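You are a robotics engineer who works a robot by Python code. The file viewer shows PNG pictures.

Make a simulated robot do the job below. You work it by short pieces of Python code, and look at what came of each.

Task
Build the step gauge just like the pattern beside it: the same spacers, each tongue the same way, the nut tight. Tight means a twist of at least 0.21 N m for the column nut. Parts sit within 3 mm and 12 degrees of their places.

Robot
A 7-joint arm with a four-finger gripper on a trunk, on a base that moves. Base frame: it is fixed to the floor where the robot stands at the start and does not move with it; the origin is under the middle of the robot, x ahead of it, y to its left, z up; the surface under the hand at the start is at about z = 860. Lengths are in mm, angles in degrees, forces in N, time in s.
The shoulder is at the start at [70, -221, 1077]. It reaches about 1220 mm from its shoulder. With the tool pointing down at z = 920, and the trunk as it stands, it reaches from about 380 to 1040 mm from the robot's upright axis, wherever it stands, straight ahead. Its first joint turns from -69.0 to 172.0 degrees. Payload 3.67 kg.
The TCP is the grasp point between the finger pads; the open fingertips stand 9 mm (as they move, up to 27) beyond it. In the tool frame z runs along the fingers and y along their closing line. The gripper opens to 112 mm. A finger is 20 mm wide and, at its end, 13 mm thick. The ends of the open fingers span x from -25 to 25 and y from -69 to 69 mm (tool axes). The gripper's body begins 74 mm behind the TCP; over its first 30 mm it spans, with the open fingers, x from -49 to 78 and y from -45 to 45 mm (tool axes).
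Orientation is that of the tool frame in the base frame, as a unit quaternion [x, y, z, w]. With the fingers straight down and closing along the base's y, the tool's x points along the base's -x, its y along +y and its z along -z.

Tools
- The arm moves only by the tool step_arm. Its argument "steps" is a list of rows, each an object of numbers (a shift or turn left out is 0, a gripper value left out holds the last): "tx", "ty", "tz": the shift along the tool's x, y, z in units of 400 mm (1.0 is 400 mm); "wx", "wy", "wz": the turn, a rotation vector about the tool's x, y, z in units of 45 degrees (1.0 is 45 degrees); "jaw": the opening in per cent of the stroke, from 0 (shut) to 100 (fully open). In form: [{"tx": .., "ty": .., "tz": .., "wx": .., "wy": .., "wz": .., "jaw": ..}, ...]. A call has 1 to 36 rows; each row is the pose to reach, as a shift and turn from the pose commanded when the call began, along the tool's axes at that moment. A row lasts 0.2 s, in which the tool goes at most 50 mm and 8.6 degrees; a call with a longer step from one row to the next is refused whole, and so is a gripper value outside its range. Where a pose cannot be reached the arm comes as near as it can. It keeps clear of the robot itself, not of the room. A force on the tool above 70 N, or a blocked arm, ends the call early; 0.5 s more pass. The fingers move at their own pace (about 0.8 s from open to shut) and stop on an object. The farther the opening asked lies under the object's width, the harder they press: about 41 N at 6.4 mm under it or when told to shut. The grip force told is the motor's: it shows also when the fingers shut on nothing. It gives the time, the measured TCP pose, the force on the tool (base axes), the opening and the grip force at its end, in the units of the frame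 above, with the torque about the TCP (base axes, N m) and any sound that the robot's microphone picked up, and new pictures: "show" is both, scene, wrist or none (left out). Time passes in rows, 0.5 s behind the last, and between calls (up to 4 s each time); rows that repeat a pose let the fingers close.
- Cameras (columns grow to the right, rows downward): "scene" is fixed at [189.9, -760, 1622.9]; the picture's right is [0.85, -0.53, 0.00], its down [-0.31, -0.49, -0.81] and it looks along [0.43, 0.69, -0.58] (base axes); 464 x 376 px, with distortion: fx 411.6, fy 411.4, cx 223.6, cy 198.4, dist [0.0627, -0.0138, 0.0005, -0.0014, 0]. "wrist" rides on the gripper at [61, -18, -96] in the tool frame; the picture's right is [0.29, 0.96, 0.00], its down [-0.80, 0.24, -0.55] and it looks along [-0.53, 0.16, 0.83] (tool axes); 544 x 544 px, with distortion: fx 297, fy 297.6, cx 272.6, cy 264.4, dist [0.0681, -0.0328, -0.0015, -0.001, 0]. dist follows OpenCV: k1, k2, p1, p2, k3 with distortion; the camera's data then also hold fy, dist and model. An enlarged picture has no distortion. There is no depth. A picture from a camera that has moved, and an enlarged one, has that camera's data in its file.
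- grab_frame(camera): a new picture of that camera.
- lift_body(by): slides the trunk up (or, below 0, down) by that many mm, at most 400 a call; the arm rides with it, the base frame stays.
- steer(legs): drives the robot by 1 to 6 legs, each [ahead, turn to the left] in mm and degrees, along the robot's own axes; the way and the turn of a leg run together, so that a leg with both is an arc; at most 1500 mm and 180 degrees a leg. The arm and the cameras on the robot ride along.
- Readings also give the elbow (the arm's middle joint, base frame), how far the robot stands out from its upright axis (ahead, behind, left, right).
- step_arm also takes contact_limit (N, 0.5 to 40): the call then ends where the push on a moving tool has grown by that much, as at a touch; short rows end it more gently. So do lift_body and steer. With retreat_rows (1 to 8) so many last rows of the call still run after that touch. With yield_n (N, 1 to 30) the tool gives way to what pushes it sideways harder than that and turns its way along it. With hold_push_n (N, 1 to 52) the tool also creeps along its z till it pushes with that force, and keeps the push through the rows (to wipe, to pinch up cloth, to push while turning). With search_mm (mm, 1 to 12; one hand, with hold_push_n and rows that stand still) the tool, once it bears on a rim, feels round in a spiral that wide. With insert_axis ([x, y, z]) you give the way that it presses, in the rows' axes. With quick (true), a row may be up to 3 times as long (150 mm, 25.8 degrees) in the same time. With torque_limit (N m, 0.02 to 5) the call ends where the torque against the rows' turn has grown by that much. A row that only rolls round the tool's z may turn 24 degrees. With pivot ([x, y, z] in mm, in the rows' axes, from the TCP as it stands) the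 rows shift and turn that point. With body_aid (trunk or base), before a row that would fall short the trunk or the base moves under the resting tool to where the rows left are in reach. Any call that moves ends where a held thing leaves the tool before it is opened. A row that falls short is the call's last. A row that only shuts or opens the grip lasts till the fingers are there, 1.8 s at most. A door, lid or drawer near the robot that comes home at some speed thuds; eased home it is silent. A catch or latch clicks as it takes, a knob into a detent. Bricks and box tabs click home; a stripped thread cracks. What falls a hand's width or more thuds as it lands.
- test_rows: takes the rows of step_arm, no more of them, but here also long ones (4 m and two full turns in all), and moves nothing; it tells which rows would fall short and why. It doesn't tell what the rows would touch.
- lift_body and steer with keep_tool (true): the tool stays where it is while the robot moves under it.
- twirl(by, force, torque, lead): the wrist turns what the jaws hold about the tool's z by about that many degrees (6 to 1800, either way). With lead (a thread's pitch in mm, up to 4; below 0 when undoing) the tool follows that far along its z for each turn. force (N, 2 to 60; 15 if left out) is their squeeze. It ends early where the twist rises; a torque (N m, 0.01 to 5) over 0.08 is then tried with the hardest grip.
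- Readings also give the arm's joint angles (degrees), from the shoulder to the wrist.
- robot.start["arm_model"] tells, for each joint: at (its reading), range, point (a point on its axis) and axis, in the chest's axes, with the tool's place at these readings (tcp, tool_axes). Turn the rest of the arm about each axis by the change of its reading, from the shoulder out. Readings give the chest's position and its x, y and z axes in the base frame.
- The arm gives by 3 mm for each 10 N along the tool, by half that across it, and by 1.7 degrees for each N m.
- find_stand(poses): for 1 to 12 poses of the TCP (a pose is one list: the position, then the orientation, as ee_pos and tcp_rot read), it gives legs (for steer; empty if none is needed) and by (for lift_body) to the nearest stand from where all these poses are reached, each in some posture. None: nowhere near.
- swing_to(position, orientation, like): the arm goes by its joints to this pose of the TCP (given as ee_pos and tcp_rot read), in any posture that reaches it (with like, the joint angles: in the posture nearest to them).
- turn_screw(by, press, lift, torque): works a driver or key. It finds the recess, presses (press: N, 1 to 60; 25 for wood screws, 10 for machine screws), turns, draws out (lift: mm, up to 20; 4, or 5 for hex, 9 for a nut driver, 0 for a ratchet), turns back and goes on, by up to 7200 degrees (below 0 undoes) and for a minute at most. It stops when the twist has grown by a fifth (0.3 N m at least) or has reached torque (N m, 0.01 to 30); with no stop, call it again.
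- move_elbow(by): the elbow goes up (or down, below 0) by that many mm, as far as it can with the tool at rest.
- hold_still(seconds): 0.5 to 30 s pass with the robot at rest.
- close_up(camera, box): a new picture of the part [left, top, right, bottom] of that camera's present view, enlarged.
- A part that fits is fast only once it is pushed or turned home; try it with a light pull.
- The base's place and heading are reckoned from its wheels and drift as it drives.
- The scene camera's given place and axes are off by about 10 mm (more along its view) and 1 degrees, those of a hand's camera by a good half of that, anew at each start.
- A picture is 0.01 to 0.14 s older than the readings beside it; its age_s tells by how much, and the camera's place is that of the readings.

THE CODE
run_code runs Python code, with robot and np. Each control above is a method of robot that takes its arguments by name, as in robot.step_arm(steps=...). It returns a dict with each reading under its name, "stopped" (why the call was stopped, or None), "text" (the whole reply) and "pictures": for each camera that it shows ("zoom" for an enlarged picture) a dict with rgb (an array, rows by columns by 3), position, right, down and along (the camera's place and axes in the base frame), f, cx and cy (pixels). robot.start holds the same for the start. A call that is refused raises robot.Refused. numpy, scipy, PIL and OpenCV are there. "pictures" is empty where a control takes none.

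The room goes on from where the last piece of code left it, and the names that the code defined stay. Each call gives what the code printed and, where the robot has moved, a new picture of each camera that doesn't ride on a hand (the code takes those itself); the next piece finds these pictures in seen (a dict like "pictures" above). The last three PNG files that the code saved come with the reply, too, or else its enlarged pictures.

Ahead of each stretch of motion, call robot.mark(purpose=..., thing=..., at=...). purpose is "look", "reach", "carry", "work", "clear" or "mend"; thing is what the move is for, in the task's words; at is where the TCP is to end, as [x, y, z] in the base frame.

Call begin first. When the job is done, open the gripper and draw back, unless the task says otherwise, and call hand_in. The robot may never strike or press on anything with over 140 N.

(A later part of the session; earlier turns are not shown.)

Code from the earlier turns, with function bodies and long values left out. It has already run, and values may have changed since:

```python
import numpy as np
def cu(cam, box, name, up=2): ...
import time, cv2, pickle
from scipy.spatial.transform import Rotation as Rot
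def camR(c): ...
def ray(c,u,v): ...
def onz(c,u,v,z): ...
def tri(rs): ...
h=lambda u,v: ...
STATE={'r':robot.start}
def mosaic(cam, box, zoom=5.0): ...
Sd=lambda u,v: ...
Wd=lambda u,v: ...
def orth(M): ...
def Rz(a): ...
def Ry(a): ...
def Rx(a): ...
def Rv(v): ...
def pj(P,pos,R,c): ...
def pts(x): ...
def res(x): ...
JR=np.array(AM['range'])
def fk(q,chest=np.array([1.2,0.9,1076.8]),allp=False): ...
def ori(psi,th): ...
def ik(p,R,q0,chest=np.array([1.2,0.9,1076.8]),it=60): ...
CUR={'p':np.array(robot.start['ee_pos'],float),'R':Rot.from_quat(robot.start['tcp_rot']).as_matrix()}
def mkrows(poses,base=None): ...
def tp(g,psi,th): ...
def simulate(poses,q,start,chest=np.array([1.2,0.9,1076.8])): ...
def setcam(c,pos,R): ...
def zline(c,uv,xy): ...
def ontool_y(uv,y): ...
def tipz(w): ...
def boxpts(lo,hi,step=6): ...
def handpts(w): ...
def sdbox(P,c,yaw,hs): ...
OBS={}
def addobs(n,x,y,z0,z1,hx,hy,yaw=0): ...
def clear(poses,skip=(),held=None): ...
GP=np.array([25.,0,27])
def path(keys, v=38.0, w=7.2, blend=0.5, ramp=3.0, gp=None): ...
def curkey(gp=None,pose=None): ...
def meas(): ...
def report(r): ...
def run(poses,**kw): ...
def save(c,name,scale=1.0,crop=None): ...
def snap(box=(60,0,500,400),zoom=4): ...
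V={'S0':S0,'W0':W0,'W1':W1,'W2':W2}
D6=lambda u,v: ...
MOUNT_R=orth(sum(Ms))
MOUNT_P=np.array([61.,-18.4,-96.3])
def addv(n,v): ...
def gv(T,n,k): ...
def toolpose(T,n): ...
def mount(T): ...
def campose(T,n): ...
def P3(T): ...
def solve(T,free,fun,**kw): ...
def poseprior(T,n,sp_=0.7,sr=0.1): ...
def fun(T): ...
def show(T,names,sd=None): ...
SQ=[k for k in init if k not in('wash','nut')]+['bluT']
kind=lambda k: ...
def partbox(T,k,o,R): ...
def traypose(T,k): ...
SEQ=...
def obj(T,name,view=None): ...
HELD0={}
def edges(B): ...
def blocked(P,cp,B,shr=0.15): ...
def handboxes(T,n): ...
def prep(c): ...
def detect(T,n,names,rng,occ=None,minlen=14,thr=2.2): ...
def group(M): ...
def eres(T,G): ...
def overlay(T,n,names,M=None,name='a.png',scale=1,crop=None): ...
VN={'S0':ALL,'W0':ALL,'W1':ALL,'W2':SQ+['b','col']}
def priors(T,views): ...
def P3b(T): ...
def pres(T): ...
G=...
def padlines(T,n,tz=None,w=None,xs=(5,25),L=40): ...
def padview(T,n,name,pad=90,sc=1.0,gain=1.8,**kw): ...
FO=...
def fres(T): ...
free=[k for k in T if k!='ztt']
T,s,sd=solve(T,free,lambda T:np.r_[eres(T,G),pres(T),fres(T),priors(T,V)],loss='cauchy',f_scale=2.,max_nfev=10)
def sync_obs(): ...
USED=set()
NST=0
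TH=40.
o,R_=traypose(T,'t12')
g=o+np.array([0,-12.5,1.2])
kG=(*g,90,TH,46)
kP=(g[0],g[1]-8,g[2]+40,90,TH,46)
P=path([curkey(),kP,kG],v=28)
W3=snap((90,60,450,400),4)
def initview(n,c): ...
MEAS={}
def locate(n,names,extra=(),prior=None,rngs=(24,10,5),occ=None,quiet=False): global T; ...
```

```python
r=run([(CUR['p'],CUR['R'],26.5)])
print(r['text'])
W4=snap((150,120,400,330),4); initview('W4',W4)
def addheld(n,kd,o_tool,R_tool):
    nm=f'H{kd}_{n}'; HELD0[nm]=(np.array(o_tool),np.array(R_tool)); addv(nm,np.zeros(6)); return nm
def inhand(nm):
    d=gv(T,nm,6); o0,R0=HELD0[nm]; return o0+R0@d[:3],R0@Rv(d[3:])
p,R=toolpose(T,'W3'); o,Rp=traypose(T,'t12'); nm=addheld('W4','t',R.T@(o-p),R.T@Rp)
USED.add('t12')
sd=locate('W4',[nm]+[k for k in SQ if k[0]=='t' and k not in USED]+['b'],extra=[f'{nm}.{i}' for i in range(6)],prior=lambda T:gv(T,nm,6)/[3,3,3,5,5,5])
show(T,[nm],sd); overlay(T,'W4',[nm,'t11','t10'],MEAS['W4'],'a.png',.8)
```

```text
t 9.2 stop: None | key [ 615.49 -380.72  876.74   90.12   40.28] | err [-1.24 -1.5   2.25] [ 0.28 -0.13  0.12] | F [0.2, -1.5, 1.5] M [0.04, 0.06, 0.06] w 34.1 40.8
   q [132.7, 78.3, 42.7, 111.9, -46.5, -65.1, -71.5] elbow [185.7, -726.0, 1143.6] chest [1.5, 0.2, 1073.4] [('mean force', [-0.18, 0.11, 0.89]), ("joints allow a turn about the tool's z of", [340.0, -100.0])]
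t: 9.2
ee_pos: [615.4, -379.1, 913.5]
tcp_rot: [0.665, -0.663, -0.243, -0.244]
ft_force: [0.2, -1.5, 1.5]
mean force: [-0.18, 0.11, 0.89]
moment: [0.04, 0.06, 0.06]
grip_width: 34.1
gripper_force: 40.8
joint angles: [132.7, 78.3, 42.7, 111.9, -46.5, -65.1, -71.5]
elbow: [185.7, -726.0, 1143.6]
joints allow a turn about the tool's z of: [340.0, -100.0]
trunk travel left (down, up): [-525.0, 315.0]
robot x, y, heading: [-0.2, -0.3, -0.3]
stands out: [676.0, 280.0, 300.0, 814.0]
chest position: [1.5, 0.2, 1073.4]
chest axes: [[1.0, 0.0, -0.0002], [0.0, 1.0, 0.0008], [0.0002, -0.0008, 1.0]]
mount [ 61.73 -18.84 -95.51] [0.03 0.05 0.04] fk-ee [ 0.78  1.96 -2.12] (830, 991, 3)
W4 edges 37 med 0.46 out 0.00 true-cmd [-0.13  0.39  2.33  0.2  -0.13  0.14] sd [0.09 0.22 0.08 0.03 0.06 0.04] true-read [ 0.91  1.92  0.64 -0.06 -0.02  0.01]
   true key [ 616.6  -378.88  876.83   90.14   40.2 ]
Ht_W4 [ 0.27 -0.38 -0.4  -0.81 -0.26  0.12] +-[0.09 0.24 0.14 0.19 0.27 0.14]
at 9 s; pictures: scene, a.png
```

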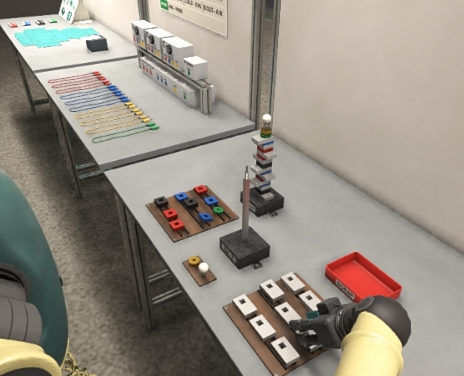

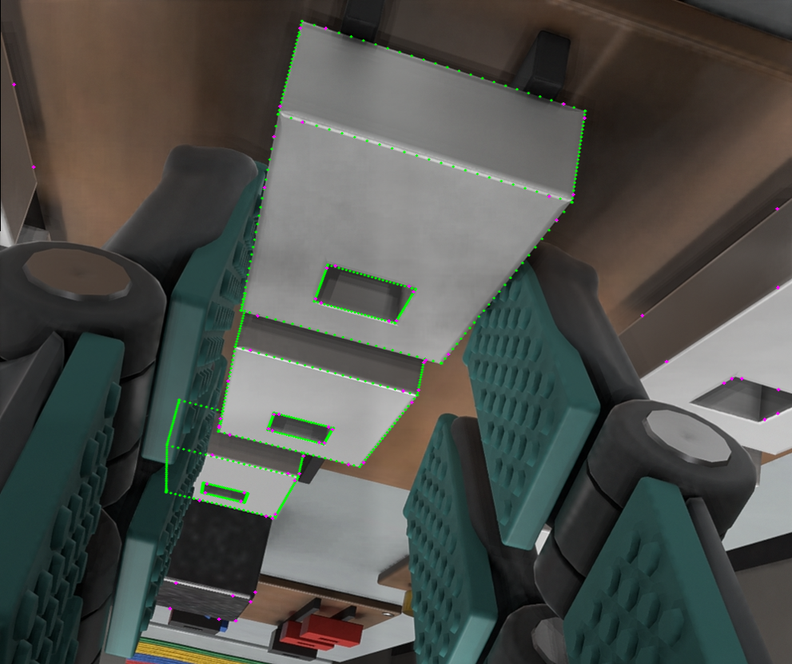

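```python
def ori(psi,th,roll=0.):
    return Rz(psi)@Rx(roll)@Ry(-th)@np.diag([-1.,1,-1])
def curkey(gp=None,pose=None,w=None):
    gp=GP if gp is None else gp
    p,R=(CUR['p'],CUR['R']) if pose is None else pose
    psi,roll,mth=Rot.from_matrix(R@np.diag([-1.,1,-1])).as_euler('ZXY',degrees=True)
    return np.r_[p+R@gp,psi,-mth,CUR.get('w',112) if w is None else w,roll]
def path(keys,v=38.,w=7.2,blend=0.5,ramp=3.0,gp=None):
    gp=GP if gp is None else gp
    K=np.array([list(k)+[0.]*(7-len(k)) for k in keys],float)
    def pose(k):
        R=ori(k[3],k[4],k[6]); return k[:3]-R@gp,R,k[5]
    pts_=[K[0]]
    for i in range(1,len(K)-1):
        bl=blend[i-1] if isinstance(blend,(list,tuple)) else blend
        bl=bl if isinstance(bl,tuple) else (bl,bl)
        a=K[i]+(K[i-1]-K[i])*bl[0]; b=K[i]+(K[i+1]-K[i])*bl[1]
        pts_+=list(np.linspace(pts_[-1],a,12)[1:])
        for t in np.linspace(0,1,25)[1:]: pts_.append((1-t)**2*a+2*t*(1-t)*K[i]+t*t*b)
    pts_+=list(np.linspace(pts_[-1],K[-1],12)[1:]); D=np.array(pts_)
    PS=[pose(k) for k in D]
    ds=[max(np.linalg.norm(PS[i+1][0]-PS[i][0])/v,np.degrees(Rot.from_matrix(PS[i][1].T@PS[i+1][1]).magnitude())/w,1e-9) for i in range(len(D)-1)]
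    S=np.r_[0,np.cumsum(ds)]; L=S[-1]
    rp=min(ramp,np.sqrt(L*ramp)) ; n=max(1,int(np.ceil(L+rp if L>ramp else 2*rp)))
    tt=np.linspace(0,n,400); vel=np.minimum(np.minimum(tt,n-tt)/max(rp,1e-6),1); ss_=np.r_[0,np.cumsum((vel[1:]+vel[:-1])/2)]; ss_=ss_/ss_[-1]*L
    sk=np.interp(np.arange(1,n+1),tt,ss_)
    return [pose(np.array([np.interp(s_,S,D[:,j]) for j in range(7)])) for s_ in sk]
def toolfor(hand,o,yaw):
    ot,Rt=hand; R=Rz(yaw)@Rt.T; return np.array(o)-R@ot,R
def heldpts(kd,hand):
    B=partbox(T,kd,*hand); return boxpts(B['lo'],B['hi'],3)@B['R'].T+B['o']
HAND=inhand(nm); bx,by,byaw=gv(T,'b',3); zb=T['zt']+T['hb']; sync_obs()
kE=curkey(pose=toolfor(HAND,(bx,by,T['zpin']+8),byaw)); k0=curkey(); print(kE)
k1=k0+[0,0,150,0,0,0,0]; k2=kE+[-8,-70,45,0,0,0,0]; k3=kE+[0,0,30,0,0,0,0]
P=path([k0,k1,k2,k3,kE],blend=[(.75,.5),.5,(.5,.8)]); print(len(P),clear(P,held=heldpts('t',HAND)))
robot.mark(purpose='carry',thing='first tongue',at=[float(v) for v in toolfor(HAND,(bx,by,zb),byaw)[0]])
r=run(P)
W5=snap((130,20,430,370),4); initview('W5',W5); save(W5,'a.png',.7)
```

```text
[ 655.87  -80.2  1144.78   90.12   40.94   26.5     0.4 ]
17 [((7.0, 16), ('pin', 'held')), ((10.0, 0), ('table', 'held')), ((13.9, 0), ('table', 'fing')), ((15.5, 16), ('pin', 'fing')), ((17.0, 0), ('t11', 'held')), ((18.7, 0), ('t02', 'fing')), ((25.6, 0), ('t11', 'fing'))]
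t 13.2 stop: None | key [ 653.26  -79.69 1145.33   90.14   40.64] | err [-2.62  0.71  0.55] [-0.3  -0.02  0.02] | F [-0.2, -0.3, -2.0] M [0.01, 0.02, 0.0] w 34.1 40.4
   q [138.9, 47.0, 58.7, 108.5, -29.1, -57.5, -47.4] elbow [331.3, -582.4, 1346.3] chest [1.5, -0.9, 1077.2] [("joints allow a turn about the tool's z of", [290.0, -140.0])]
mount [ 62.06 -18.71 -96.66] [-0.13 -0.04 -0.  ] fk-ee [ 0.53 -0.52 -0.92] (1373, 1186, 3)
at 13 s; pictures: scene, a.png
```

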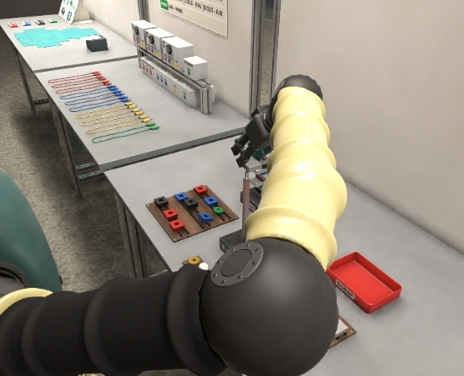

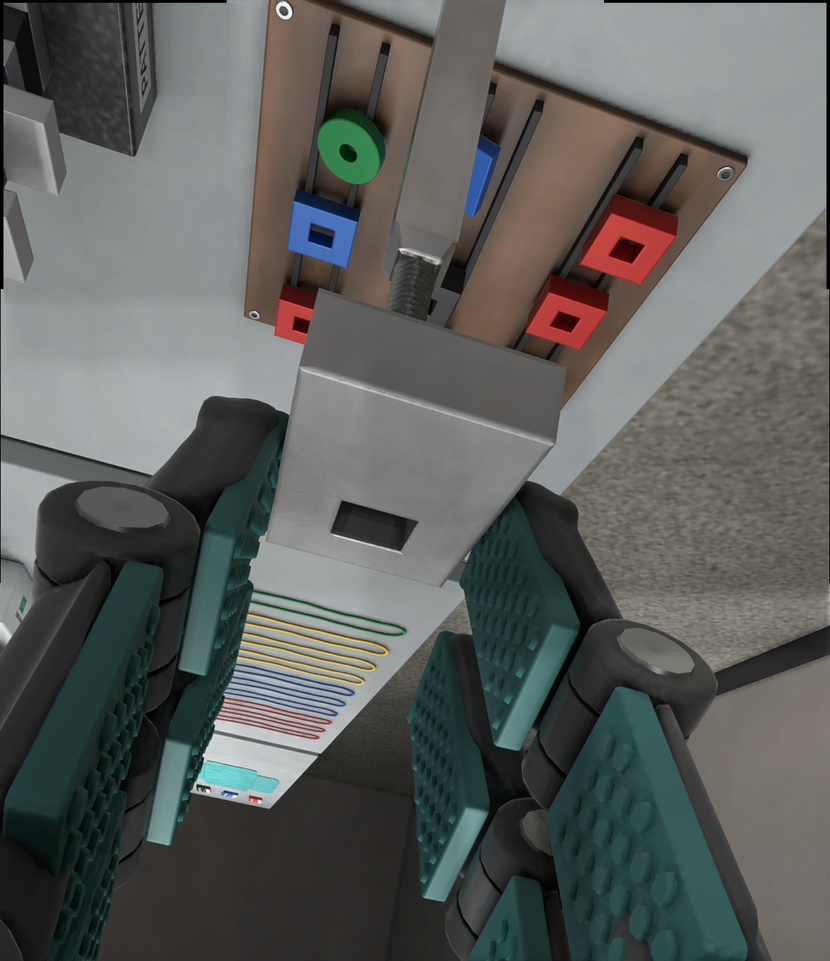

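```python
nm=addheld('W5','t',*HAND)
VN['W4']=['Ht_W4','t11','t10','b']; VN['W5']=[nm,'col','p','P0','P1','P2','P3','P4']+[k for k in SQ if k[0]!='t']
hp=lambda nm:(lambda T:gv(T,nm,6)/[2,2,2,3,3,3])
ex=lambda nm:[f'{nm}.{i}' for i in range(6)]
sd=locate('W5',VN['W5'],extra=ex(nm),prior=hp(nm)); show(T,[nm],sd)
def relcol(n,nm):
    B=obj(T,nm,n); bx,by,byaw=gv(T,'b',3)
    e=Rot.from_matrix(B['R']).as_euler('ZYX',degrees=True)
    print('hole-col',B['o']-[bx,by,0],'yaw,ry,rx',e)
relcol('W5',nm)
overlay(T,'W5',VN['W5'],MEAS['W5'],'a.png',.9,(200,0,1100,900))
def globalfit(views,rng=5,nfev=8):
    global T,sd
    M=sum([detect(T,n,VN[n],rng) for n in views],[]); G=group(M)
    free=[k for k in T if k!='ztt' and not(k[0]=='W' and k.split('.')[0] not in views) and not(k[0]=='H' and k.split('.')[0].split('_')[1] not in views)]
    HN=[h_ for h_ in HELD0 if h_.split('_')[1] in views]
    T,s,sd=solve(T,free,lambda T:np.r_[eres(T,G),pres(T),fres(T),priors(T,views),np.concatenate([hp(h_)(T) for h_ in HN])],loss='cauchy',f_scale=2.,max_nfev=nfev)
    e=eres(T,G); print(len(M),np.median(np.abs(e)),(np.abs(e)>3).mean())
t0=time.time(); globalfit(list(V),nfev=5); print(time.time()-t0)
show(T,['M','W3','W4','W5','zt','zr','hb','hw','hh','tl','hc','zc','th','zpin','b',nm],sd); relcol('W5',nm)
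```

```text
W5 edges 98 med 0.48 out 0.03 true-cmd [-1.65 -0.59 -0.51 -0.27  0.04  0.08] sd [0.11 0.24 0.2  0.04 0.02 0.02] true-read [ 0.8  -0.8  -0.91 -0.03  0.05  0.07]
   true key [ 654.19  -80.97 1144.27   90.2    40.67]
Ht_W5 [ 0.01 -0.32  0.11 -0.2   0.16  0.06] +-[0.12 0.3  0.16 0.2  0.31 0.19]
hole-col [  -1.68   -1.1  1141.21] yaw,ry,rx [ 0.2   0.19 -0.47]
1137 0.4162587481380391 0.032981530343007916
41.977893114089966
M [ 5.15  5.14 -5.34  0.19  0.16  0.04] +-[0.34 0.24 0.63 0.05 0.08 0.05]
W3 [-1.02  0.02  0.89  0.23  0.11  0.14] +-[0.4  0.43 0.39 0.05 0.06 0.05]
W4 [-1.15 -0.12  1.47  0.24 -0.13  0.13] +-[0.4  0.69 0.41 0.06 0.09 0.06]
W5 [-2.49 -0.05 -0.   -0.26  0.01  0.05] +-[0.39 0.44 0.4  0.06 0.05 0.05]
zt [860.56] +-[0.55]
zr [872.64] +-[0.53]
hb [39.2] +-[0.16]
hw [16.9] +-[0.03]
hh [6.38] +-[0.02]
tl [36.95] +-[0.06]
hc [5.95] +-[0.04]
zc [1096.39] +-[0.55]
th [12.17 11.94  7.92 16.15] +-[0.04 0.05 0.06 0.08]
zpin [1134.09] +-[0.81]
b [655.55 -68.68  -0.06] +-[0.36 0.48 0.11]
Ht_W5 [ 0.02 -0.79  0.28 -0.15  0.17  0.01] +-[0.15 0.57 0.38 0.19 0.3  0.19]
hole-col [  -1.85   -1.11 1141.88] yaw,ry,rx [ 0.11  0.18 -0.4 ]
at 13 s; pictures: a.png
```

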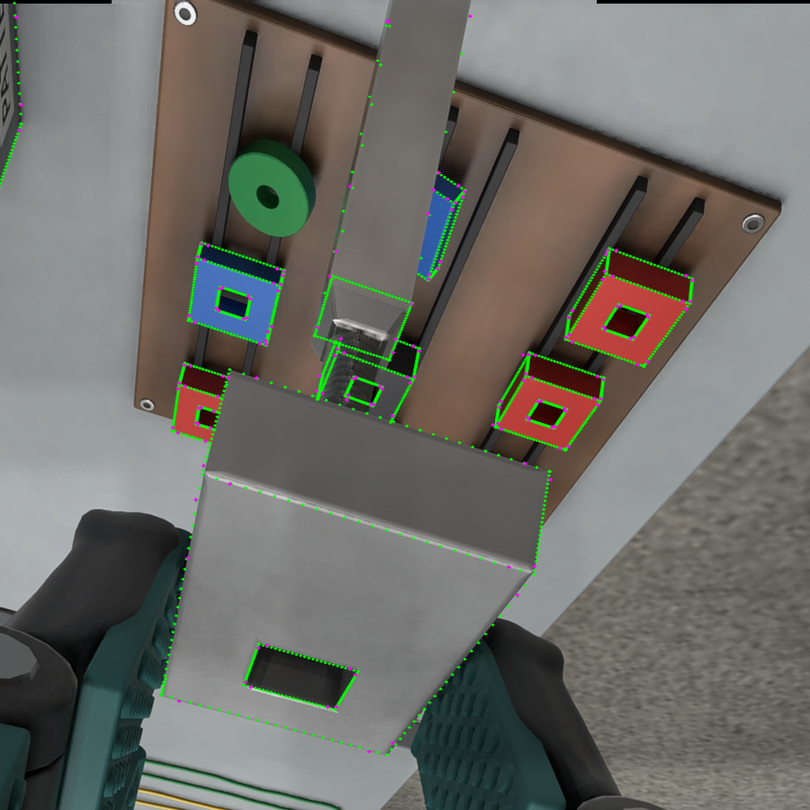

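```python
def descent_pose(n,nm,yaw,z):
    # command that puts the held part on the column's axis at height z, from the true pose seen in view n
    bx,by,byaw=gv(T,'b',3); pt,Rt=toolpose(T,n); pc,Rc=V[n]['cmd']
    pd,Rd=toolfor(inhand(nm),(bx,by,z),byaw+yaw)
    return pc+(pd-pt),Rd@Rt.T@Rc
zb=T['zt']+T['hb']; print(zb)
zs=[1138,1130,1115,1100,1085]+list(np.linspace(1060,zb+10,7))+[zb+3,zb-0.5]
P=[(*descent_pose('W5',nm,0,z),26.5) for z in zs]; sync_obs(); print(clear(P))
r=run(P,contact_limit=12.)
print(r['text'])
W6=snap((130,60,430,370),4); initview('W6',W6); save(W6,'a.png',.7)
```

```text
899.7616933495922
[((2.4, 13), ('base2', 'fing')), ((4.8, 7), ('col', 'fing')), ((6.9, 6), ('pin', 'fing')), ((19.5, 9), ('col', 'body')), ((21.5, 8), ('pin', 'body')), ((36.0, 13), ('table', 'fing')), ((50.9, 13), ('t20', 'body'))]
t 23.4 stop: None | key [654.98 -79.57 905.12  90.27  40.97] | err [-2.52 -0.22  3.04] [-0.37  0.29  0.33] | F [-6.9, -3.8, 1.4] M [-0.08, 0.18, 0.06] w 34.1 40.5
   q [124.5, 47.9, 50.4, 116.6, -39.9, -38.7, -53.5] elbow [387.5, -587.9, 1268.3] chest [0.2, -0.3, 1077.8] [("joints allow a turn about the tool's z of", [310.0, -130.0])]
t: 23.4
ee_pos: [655.3, -78.4, 941.9]
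tcp_rot: [0.663, -0.662, -0.251, -0.244]
ft_force: [-6.9, -3.8, 1.4]
moment: [-0.08, 0.18, 0.06]
grip_width: 34.1
gripper_force: 40.5
joint angles: [124.5, 47.9, 50.4, 116.6, -39.9, -38.7, -53.5]
elbow: [387.5, -587.9, 1268.3]
joints allow a turn about the tool's z of: [310.0, -130.0]
trunk travel left (down, up): [-525.0, 315.0]
robot x, y, heading: [-0.2, -0.3, -0.3]
stands out: [728.0, 280.0, 300.0, 684.0]
chest position: [0.2, -0.3, 1077.8]
chest axes: [[1.0, -0.0001, 0.0004], [0.0001, 1.0, 0.0007], [-0.0004, -0.0007, 1.0]]
mount [ 61.54 -18.89 -96.58] [-0.04  0.02 -0.04] fk-ee [ 0.5   0.54 -0.03] (1222, 1186, 3)
at 23 s; pictures: scene, a.png
```

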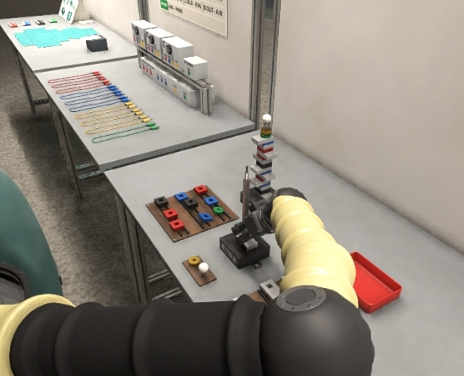

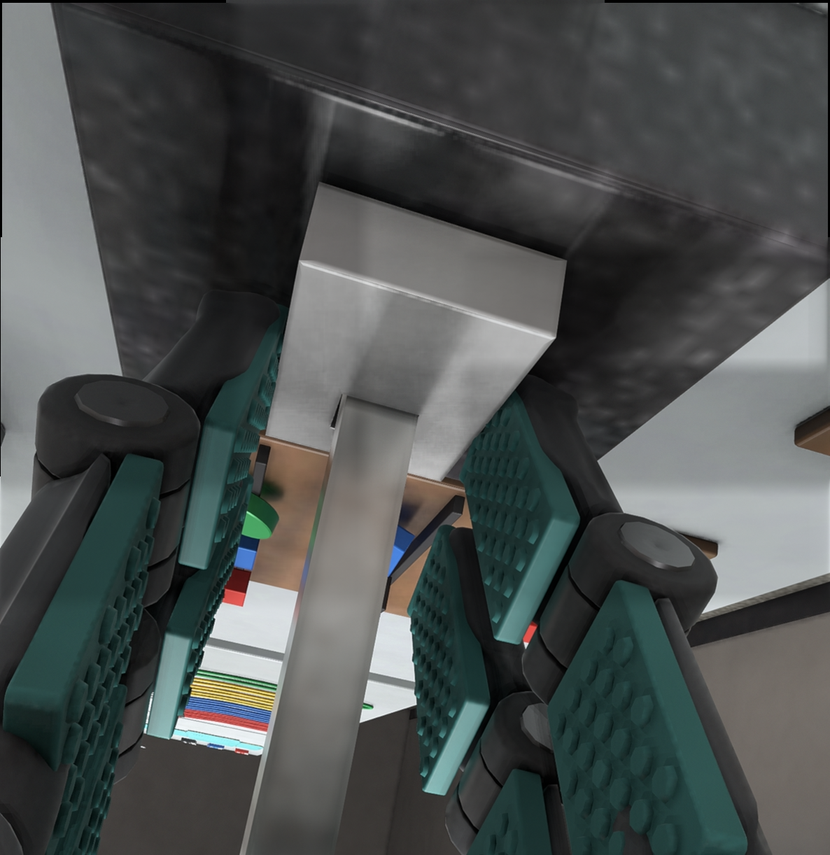

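```python
nm6=addheld('W6','t',*inhand(nm)); VN['W6']=[nm6,'col','b']
sd=locate('W6',VN['W6'],extra=ex(nm6),prior=hp(nm6)); show(T,[nm6],sd); relcol('W6',nm6)
overlay(T,'W6',VN['W6'],MEAS['W6'],'a.png',.6)
```

```text
W6 edges 15 med 0.46 out 0.03 true-cmd [-1.37 -0.57  3.42 -0.35  0.69  0.21] sd [0.08 0.19 0.1  0.07 0.07 0.12] true-read [ 0.92 -0.05  0.44 -0.    0.41 -0.14]
   true key [655.87 -79.91 905.51  90.16  40.99]
Ht_W6 [-0.07  0.27 -0.06  0.26 -0.1   0.02] +-[0.1  0.25 0.14 0.19 0.27 0.15]
hole-col [  0.56  -0.32 902.61] yaw,ry,rx [0.12 0.57 0.17]
at 23 s; pictures: a.png
```

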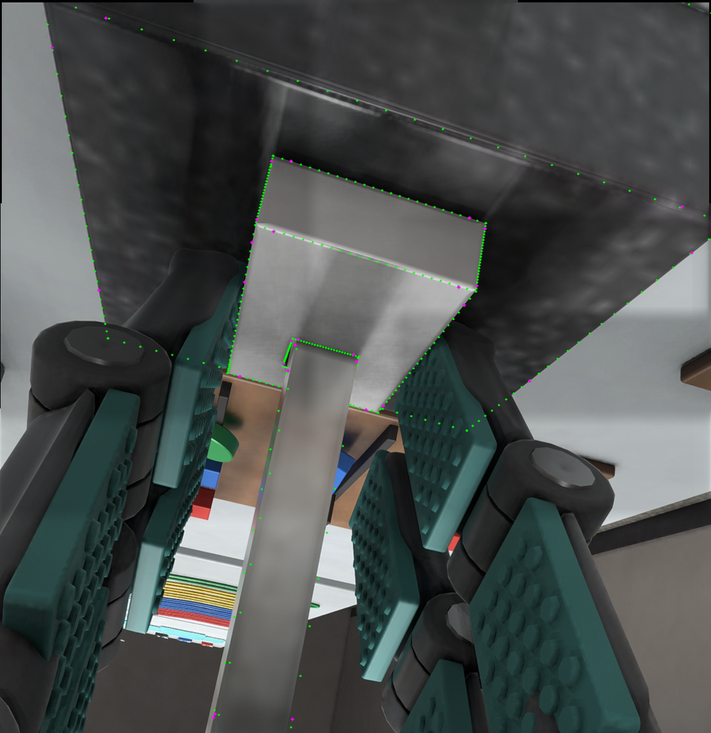

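```python
def F(r): return np.array(r.get('mean force',r['ft_force']),float)
def lst(p): return [round(float(v),1) for v in p]
p1=CUR['p']+[-1.0,-0.6,-3.3]
r=run([(p1,CUR['R'],26.5)])
NST=1; sync_obs()
def retreat_keys(dist=62,up=50,w=48):
    k0=curkey(w=w); hd=np.array([np.cos(np.radians(k0[3])),np.sin(np.radians(k0[3])),0])
    k1=k0.copy(); k1[:3]+=-hd*dist+[0,0,up]; return k0,k1
k0,k1=retreat_keys(); P=[(CUR['p'],CUR['R'],48)]*2+path([k0,k1],v=30,ramp=2)
print(clear(P))
robot.mark(purpose='clear',thing='first tongue',at=lst(P[-1][0]))
r=run(P)
W7=snap((130,60,430,370),4); initview('W7',W7); VN['W7']=['N0','col','b']; addv('N0',np.zeros(4))
sd=locate('W7',VN['W7'],extra=[f'N0.{i}' for i in range(4)],prior=lambda T:gv(T,'N0',4)/[.5,.5,3,3]); show(T,['N0'],sd)
overlay(T,'W7',VN['W7'],MEAS['W7'],'a.png',.6)
```

```text
t 23.9 stop: None | key [655.73 -80.12 903.42  90.19  40.89] | err [-0.92 -0.12  4.64] [-0.45  0.06  0.24] | F [-2.8, -1.2, 5.5] M [-0.16, 0.12, 0.0] w 34.1 40.6
   q [124.5, 47.9, 50.2, 116.7, -40.2, -38.3, -53.5] elbow [387.5, -587.9, 1268.3] chest [0.4, -0.2, 1077.9] [("joints allow a turn about the tool's z of", [310.0, -130.0])]
[((-0.8, 1), ('base2', 'fing')), ((5.9, 0), ('N0', 'fing')), ((14.5, 1), ('col', 'fing')), ((20.1, 0), ('col', 'body')), ((32.9, 1), ('table', 'fing')), ((47.6, 0), ('t20', 'body')), ((48.1, 1), ('t10', 'body'))]
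t 26.8 stop: None | key [ 656.22 -141.29  948.41   90.13   41.41] | err [-0.46  0.38 -0.36] [ 0.07 -0.09  0.18] | F [-0.4, 0.2, -0.2] M [0.0, -0.01, 0.04] w 47.5 0.1
   q [129.0, 54.6, 50.2, 115.8, -38.2, -46.6, -56.6] elbow [335.6, -631.0, 1263.6] chest [0.9, -0.8, 1076.6] [("joints allow a turn about the tool's z of", [310.0, -130.0])]
mount [ 60.57 -18.18 -96.79] [-0.14  0.13 -0.08] fk-ee [-0.01  0.05  0.68] (1222, 1186, 3)
W7 edges 21 med 0.46 out 0.17 true-cmd [-0.69  0.39  0.5   0.13 -0.01  0.27] sd [0.12 0.18 0.14 0.06 0.05 0.07] true-read [-0.03  0.02  0.48  0.01  0.09  0.  ]
   true key [ 655.94 -141.24  949.27   90.22   41.47]
N0 [ 0.42 -0.23  0.4   0.16] +-[0.08 0.39 0.25 0.14]
at 27 s; pictures: scene, a.png
```

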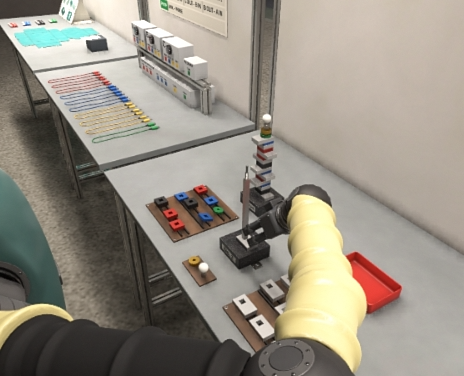

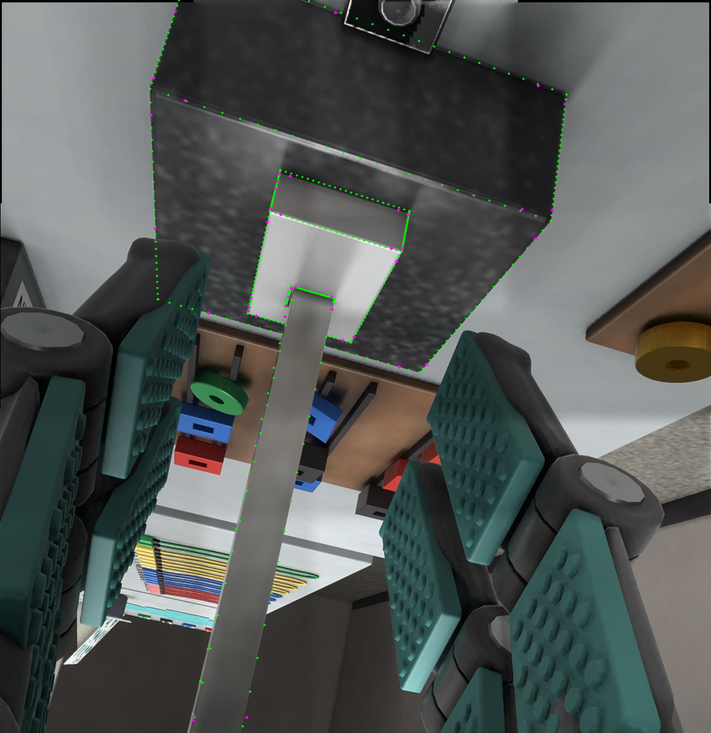

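```python
def armcheck(poses):
    r=STATE['r']; q=np.array(r['joint angles'],float); ch=np.array(r['chest position']); dm=(1e9,None); j6=999; em=0; mg=999
    for i,(p,R,_) in enumerate(poses):
        q,e=ik(p,R,q,ch); em=max(em,e); j6=min(j6,abs(q[5])); mg=min(mg,np.minimum(q-JR[:,0],JR[:,1]-q).min())
        _,_,P,_=fk(q,ch,True); seg=np.linspace(P[3],P[5],30)
        for n,(c,yaw,hs) in OBS.items():
            d=sdbox(seg,c,yaw,hs).min()-60
            if d<dm[0]: dm=(round(d),n,i)
    print('arm: forearm clear',dm,'min|j6| %.0f limit margin %.0f err %.3f'%(j6,mg,em),'q',np.round(q),'elbow',np.round(P[3]))
def check(P,**kw):
    print(len(P),'rows',clear(P,**kw)[:5]); armcheck(P); t=robot.test_rows(steps=mkrows(P[:36]))['text']; print(t)
def graspkey(k,psi,a,dz=1.5,w=46,th=TH):
    o,R_=traypose(T,k); yaw=gv(T,k,6)[5]; hd=Rz(psi+yaw)@np.array([1.,0,0])
    return np.r_[o-a*hd+[0,0,dz],psi+yaw,th,w,0]
kG=graspkey('blkA',90,5,dz=2.0); k0=curkey(); print(kG)
keys=[k0,(545,-140,1010,90,TH,46,0),(540,130,1000,90,TH,46,0),kG+[0,-12,55,0,0,0,0],kG]
P=path(keys,blend=[.5,.5,(.5,.6)]); check(P)
```

```text
[546.63 236.92 874.52  90.29  40.    46.     0.  ]
17 rows [((6.1, 16), ('blkA', 'fing')), ((8.7, 16), ('table', 'fing')), ((16.0, 16), ('bluA', 'fing')), ((24.9, 16), ('blkB', 'fing')), ((26.8, 16), ('redA', 'body'))]
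arm: forearm clear (70, 'pin', 9) min|j6| 9 limit margin 15 err 0.000 q [129.   8.  51. 119. -41.  -9. -24.] elbow [ 486. -269. 1389.]
every row is in reach
at 27 s; pictures: scene
```

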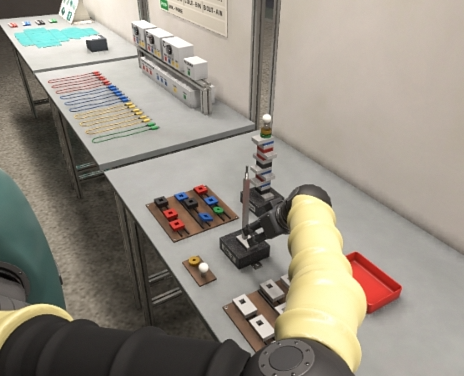

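```python
NV=[7]
def view(box=(110,60,450,370),zoom=4):
    NV[0]+=1; n='W%d'%NV[0]; initview(n,snap(box,zoom)); return n
def freeparts(): return [k for k in SQ if k not in USED]
def stack(): return ['N%d'%i for i in range(NST)]
def at_part(k,show_=True,box=(110,60,450,370)):
    n=view(box); VN[n]=[a for a in freeparts() if (a[0]=='t')==(k[0]=='t')]
    g0=gv(T,k,6); fr=[f'{k}.{i}' for i in((0,1,5) if k!='bluT' else range(6))]
    locate(n,VN[n],occ=['col','b'],extra=fr,prior=lambda T:(gv(T,k,6)-g0)/[.4,.4,.4,.5,.5,.5])
    print(k,'moved',gv(T,k,6)-g0)
    p,R=toolpose(T,n); o,Rp=traypose(T,k); g=Rp.T@(p+R@GP-o); print('pad corner in the part frame',g,'rel. angles',curkey(pose=(p,Rp.T@R))[[3,4,6]])
    if show_: overlay(T,n,VN[n],MEAS[n],'a.png',.5)
    return n
robot.mark(purpose='reach',thing='black spacer',at=lst(P[-1][0]))
r=run(P); n=at_part('blkA')
```

```text
t 30.8 stop: None | key [546.04 236.9  875.25  90.21  39.84] | err [-0.52  0.09  0.73] [-0.16  0.1  -0.08] | F [0.0, -1.0, 0.4] M [0.04, 0.04, -0.02] w 46.4 0.0
   q [129.6, 8.1, 50.8, 118.7, -40.8, -8.8, -24.3] elbow [486.1, -267.8, 1388.2] chest [0.7, -0.3, 1076.7] [("joints allow a turn about the tool's z of", [290.0, -180.0])]
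mount [ 59.64 -18.05 -95.64] [-0.13  0.08  0.02] fk-ee [ 0.67  0.82 -0.58] (1222, 1342, 3)
W8 edges 27 med 0.35 out 0.00 true-cmd [ 0.05  0.35  1.02 -0.06  0.05 -0.1 ] sd [0.06 0.12 0.1  0.07 0.07 0.06] true-read [ 0.8  -0.48  0.05  0.04 -0.08 -0.07]
   true key [546.64 237.22 875.54  90.19  39.94]
blkA moved [ 0.01 -0.02  0.    0.    0.    0.02]
pad corner in the part frame [-0.   -4.67  3.02] rel. angles [89.88 39.87 -0.16]
at 31 s; pictures: scene, a.png
```

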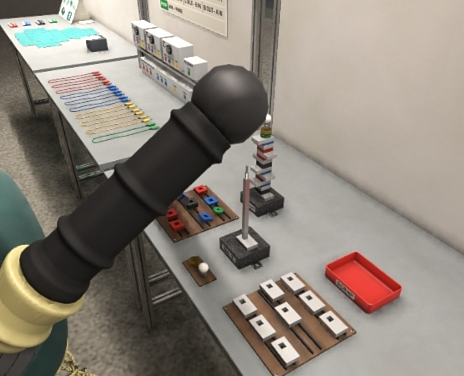

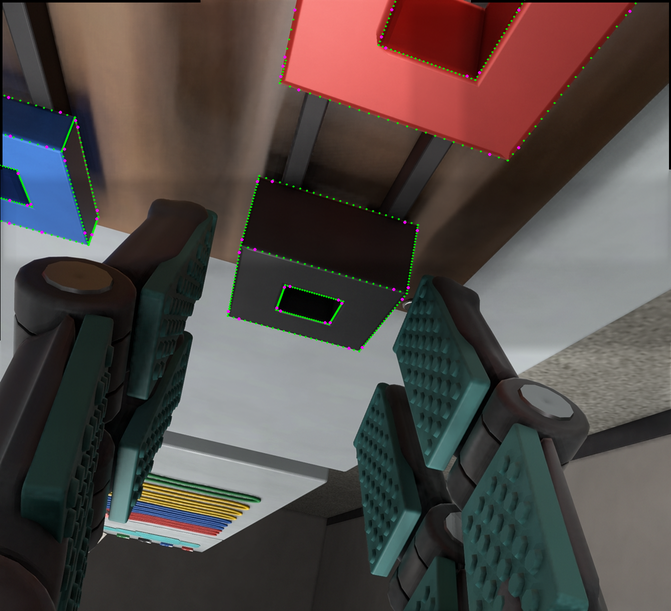

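```python
def grip(k,n,fix=None):
    global HAND,HK
    p,R=toolpose(T,n); o,Rp=traypose(T,k); rows=[]
    pc=CUR['p']
    if fix is not None:
        pc=pc+fix; p=p+fix; rows=[(pc,CUR['R'],CUR['w'])]*2
    r=run(rows+[(pc,CUR['R'],26.5)])
    ot=R.T@(o-p); Rt=R.T@Rp
    # the pads centre and square the part
    j=np.argmax(np.abs(Rt[1,:2])); a=Rt[:,j]*np.sign(Rt[1,j]); Rt=Rot.from_rotvec(np.cross(a,[0,1,0])).as_matrix()@Rt; ot[1]=0
    HAND=(ot,Rt); HK=kind(k); USED.add(k); sync_obs()
    assert 32<r['grip_width']<36 and not r['stopped']
def pinkey(yaw,h=8):
    bx,by,byaw=gv(T,'b',3); k=curkey(pose=toolfor(HAND,(bx,by,T['zpin']+h),byaw+yaw)); return k
def seatz(): return T['zt']+T['hb']+0.3+sum(T['th.'+s[0]] for s in SEQ[:NST])
def markcarry(thing,yaw):
    bx,by,byaw=gv(T,'b',3); robot.mark(purpose='carry',thing=thing,at=lst(toolfor(HAND,(bx,by,seatz()),byaw+yaw)[0]))
def at_pin(show_=True,box=(110,0,450,340)):
    global HAND
    n=view(box); nm=addheld(n,HK,*HAND)
    VN[n]=[nm,'col','p','b']+['P%d'%i for i in range(17)]+freeparts()+stack()
    sd=locate(n,VN[n],extra=ex(nm),prior=hp(nm)); show(T,[nm],sd); relcol(n,nm); HAND=inhand(nm)
    if show_: overlay(T,n,VN[n],MEAS[n],'a.png',.6,(100,0,1250,1000))
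    return n,nm
grip('blkA',n)
kE=pinkey(0); k0=curkey(); print(kE)
keys=[k0,k0+[0,0,170,0,0,0,0],np.r_[610,30,1200,kE[3:]],kE+[0,0,45,0,0,0,0],kE]
P=path(keys,blend=[(.8,.5),.5,(.5,.8)]); check(P,held=heldpts(HK,HAND))
```

```text
t 32.5 stop: None | key [545.64 237.1  874.95  90.21  39.84] | err [-0.92  0.29  0.43] [-0.16  0.1  -0.08] | F [-0.1, 0.5, 1.1] M [-0.01, 0.01, -0.04] w 34.2 40.2
   q [129.6, 8.1, 50.8, 118.8, -40.8, -8.8, -24.3] elbow [486.1, -267.8, 1388.2] chest [0.8, -0.3, 1076.7] [('mean force', [0.33, 0.05, 0.28]), ("joints allow a turn about the tool's z of", [300.0, -180.0])]
[ 655.55  -73.35 1145.12   89.94   39.87   26.5    -0.  ]
18 rows [((7.0, 17), ('pin', 'held')), ((11.5, 0), ('table', 'held')), ((13.8, 17), ('pin', 'fing')), ((14.7, 0), ('table', 'fing')), ((25.7, 0), ('bluA', 'fing'))]
arm: forearm clear (80, 'pin', 0) min|j6| 9 limit margin 25 err 0.000 q [136.  47.  63. 108. -33. -59. -44.] elbow [ 345. -581. 1336.]
every row is in reach
at 33 s; pictures: scene
```

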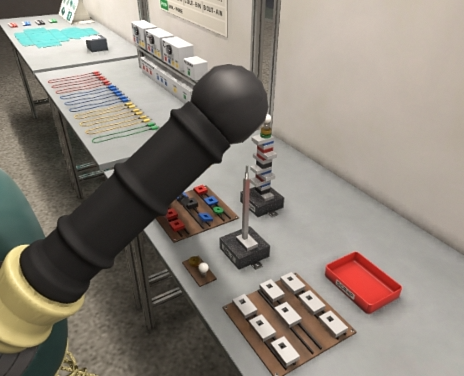

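```python
print([c for c in clear(P,held=heldpts(HK,HAND),skip=['table']+SQ)])
markcarry('black spacer',0); r=run(P); n,nm=at_pin()
```

```text
[((7.0, 17), ('pin', 'held')), ((13.8, 17), ('pin', 'fing')), ((40.7, 17), ('col', 'held')), ((44.5, 17), ('col', 'fing')), ((63.9, 10), ('pin', 'body')), ((82.7, 0), ('wash', 'body')), ((88.9, 9), ('col', 'body'))]
t 36.7 stop: None | key [ 653.64  -74.5  1145.95   90.21   39.84] | err [-1.85 -1.12  0.83] [-0.03  0.1   0.27] | F [-0.1, 0.2, -0.2] M [-0.02, -0.01, 0.01] w 34.2 40.0
   q [136.1, 47.1, 62.9, 108.2, -32.4, -58.7, -44.2] elbow [342.2, -581.5, 1337.5] chest [0.8, -0.6, 1076.4] [("joints allow a turn about the tool's z of", [290.0, -140.0])]
mount [ 60.11 -18.15 -95.39] [-0.14 -0.1   0.03] fk-ee [0.63 1.74 0.12] (1330, 1344, 3)
W9 edges 142 med 0.38 out 0.03 true-cmd [-1.98  0.12  1.65  0.07  0.08  0.25] sd [0.08 0.1  0.09 0.02 0.01 0.01] true-read [-0.03  0.58  0.8   0.02 -0.04  0.02]
   true key [ 653.53  -73.19 1146.76   90.19   39.94]
Hblk_W9 [ 0.41 -0.34  0.41 -0.82 -0.47 -0.34] +-[0.11 0.31 0.17 0.27 0.29 0.36]
hole-col [  -1.64   -0.17 1144.16] yaw,ry,rx [-0.14 -0.4  -0.74]
at 37 s; pictures: scene, a.png
```

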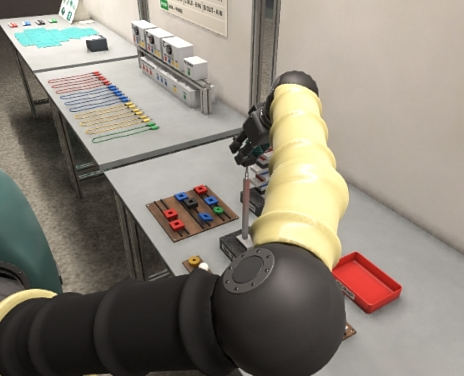

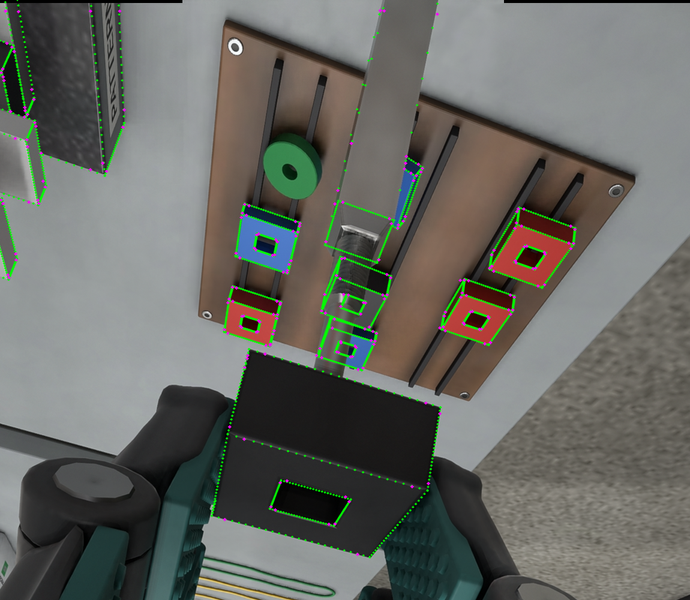

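```python
def enter(n,nm,yaw,zto=1074):
    z0=obj(T,nm,n)['o'][2]
    P=[(*descent_pose(n,nm,yaw,z),26.5) for z in [z0-4,1128,1112,1095,zto]]
    r=run(P,contact_limit=12.); return r
def slide(n,nm,yaw,ebot,zfrom=1074,v=24):
    # ebot: expected (true - commanded) at the seat
    zs=seatz(); etop=gv(T,n,6)[:3]; L=zfrom-zs
    N=int(np.ceil(L/v))+3; u=np.arange(1,N+1)/N; s=np.interp(u,np.linspace(0,1,200),np.cumsum(np.minimum(np.minimum(np.linspace(0,1,200)*N/1.5,np.linspace(1,0,200)*N/4),1))); s/=s[-1]
    P=[]
    for a in s:
        p,R=descent_pose(n,nm,yaw,zfrom-a*L); P.append((p+a*(etop-np.array(ebot)),R,26.5))
    P+= [P[-1]]*2
    print(clear(P,skip=['table'])[:4]); return run(P)
r=enter(n,nm,0)
if not r['stopped'] and np.linalg.norm(F(r))<8:
    r=slide(n,nm,0,(-0.6,0,2.3))
def at_seat(nm,show_=True):
    n=view((130,60,430,330)); nm2=addheld(n,HK,*inhand(nm)); VN[n]=[nm2,'col','b']+stack()+freeparts()
    sd=locate(n,VN[n],extra=ex(nm2),prior=hp(nm2),rngs=(14,8,5)); show(T,[nm2]); relcol(n,nm2); print('seat',seatz())
    if show_: overlay(T,n,VN[n],MEAS[n],'a.png',.5)
    return n,nm2
n2,nm2=at_seat(nm)
```

```text
t 40.0 stop: None | key [ 655.64  -73.7  1075.13   90.06   40.46] | err [-1.56 -0.38  0.22] [-0.16  0.01  0.04] | F [-5.0, -3.2, 2.1] M [-0.14, 0.12, -0.02] w 34.2 40.8
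   q [132.2, 48.2, 60.7, 111.7, -35.4, -53.2, -45.7] elbow [355.8, -586.4, 1311.8] chest [-0.1, -0.1, 1076.1] [("joints allow a turn about the tool's z of", [300.0, -140.0])]
[((0.2, 11), ('N0', 'fing')), ((5.4, 0), ('col', 'fing')), ((7.2, 0), ('pin', 'fing')), ((11.9, 11), ('col', 'body'))]
t 42.5 stop: None | key [655.88 -72.9  914.63  90.16  40.46] | err [-0.08  0.3   2.14] [-0.16 -0.19  0.13] | F [-0.3, -0.5, 2.6] M [-0.06, 0.02, 0.02] w 34.2 39.7
   q [122.8, 48.4, 54.0, 116.7, -43.4, -40.2, -49.6] elbow [389.9, -592.0, 1258.8] chest [-0.7, -1.1, 1078.1] [('mean force', [-0.33, -0.79, 2.79]), ("joints allow a turn about the tool's z of", [310.0, -140.0])]
mount [ 61.76 -18.48 -95.34] [-0.11  0.14 -0.  ] fk-ee [-1.46 -0.11 -0.34] (1064, 1187, 3)
W10 edges 37 med 0.45 out 0.05 true-cmd [-0.4   0.17  2.07 -0.11 -0.14  0.13] sd [0.06 0.14 0.12 0.03 0.06 0.02] true-read [-0.28 -0.15  0.51  0.01  0.02 -0.08]
   true key [655.52 -73.   914.57  90.16  40.5 ]
Hblk_W10 [-0.71  2.23 -0.99  0.31  0.3   0.63] 
hole-col [ -0.34   2.27 911.  ] yaw,ry,rx [0.45 0.09 0.12]
seat 912.23637854272
at 43 s; pictures: scene, a.png
```

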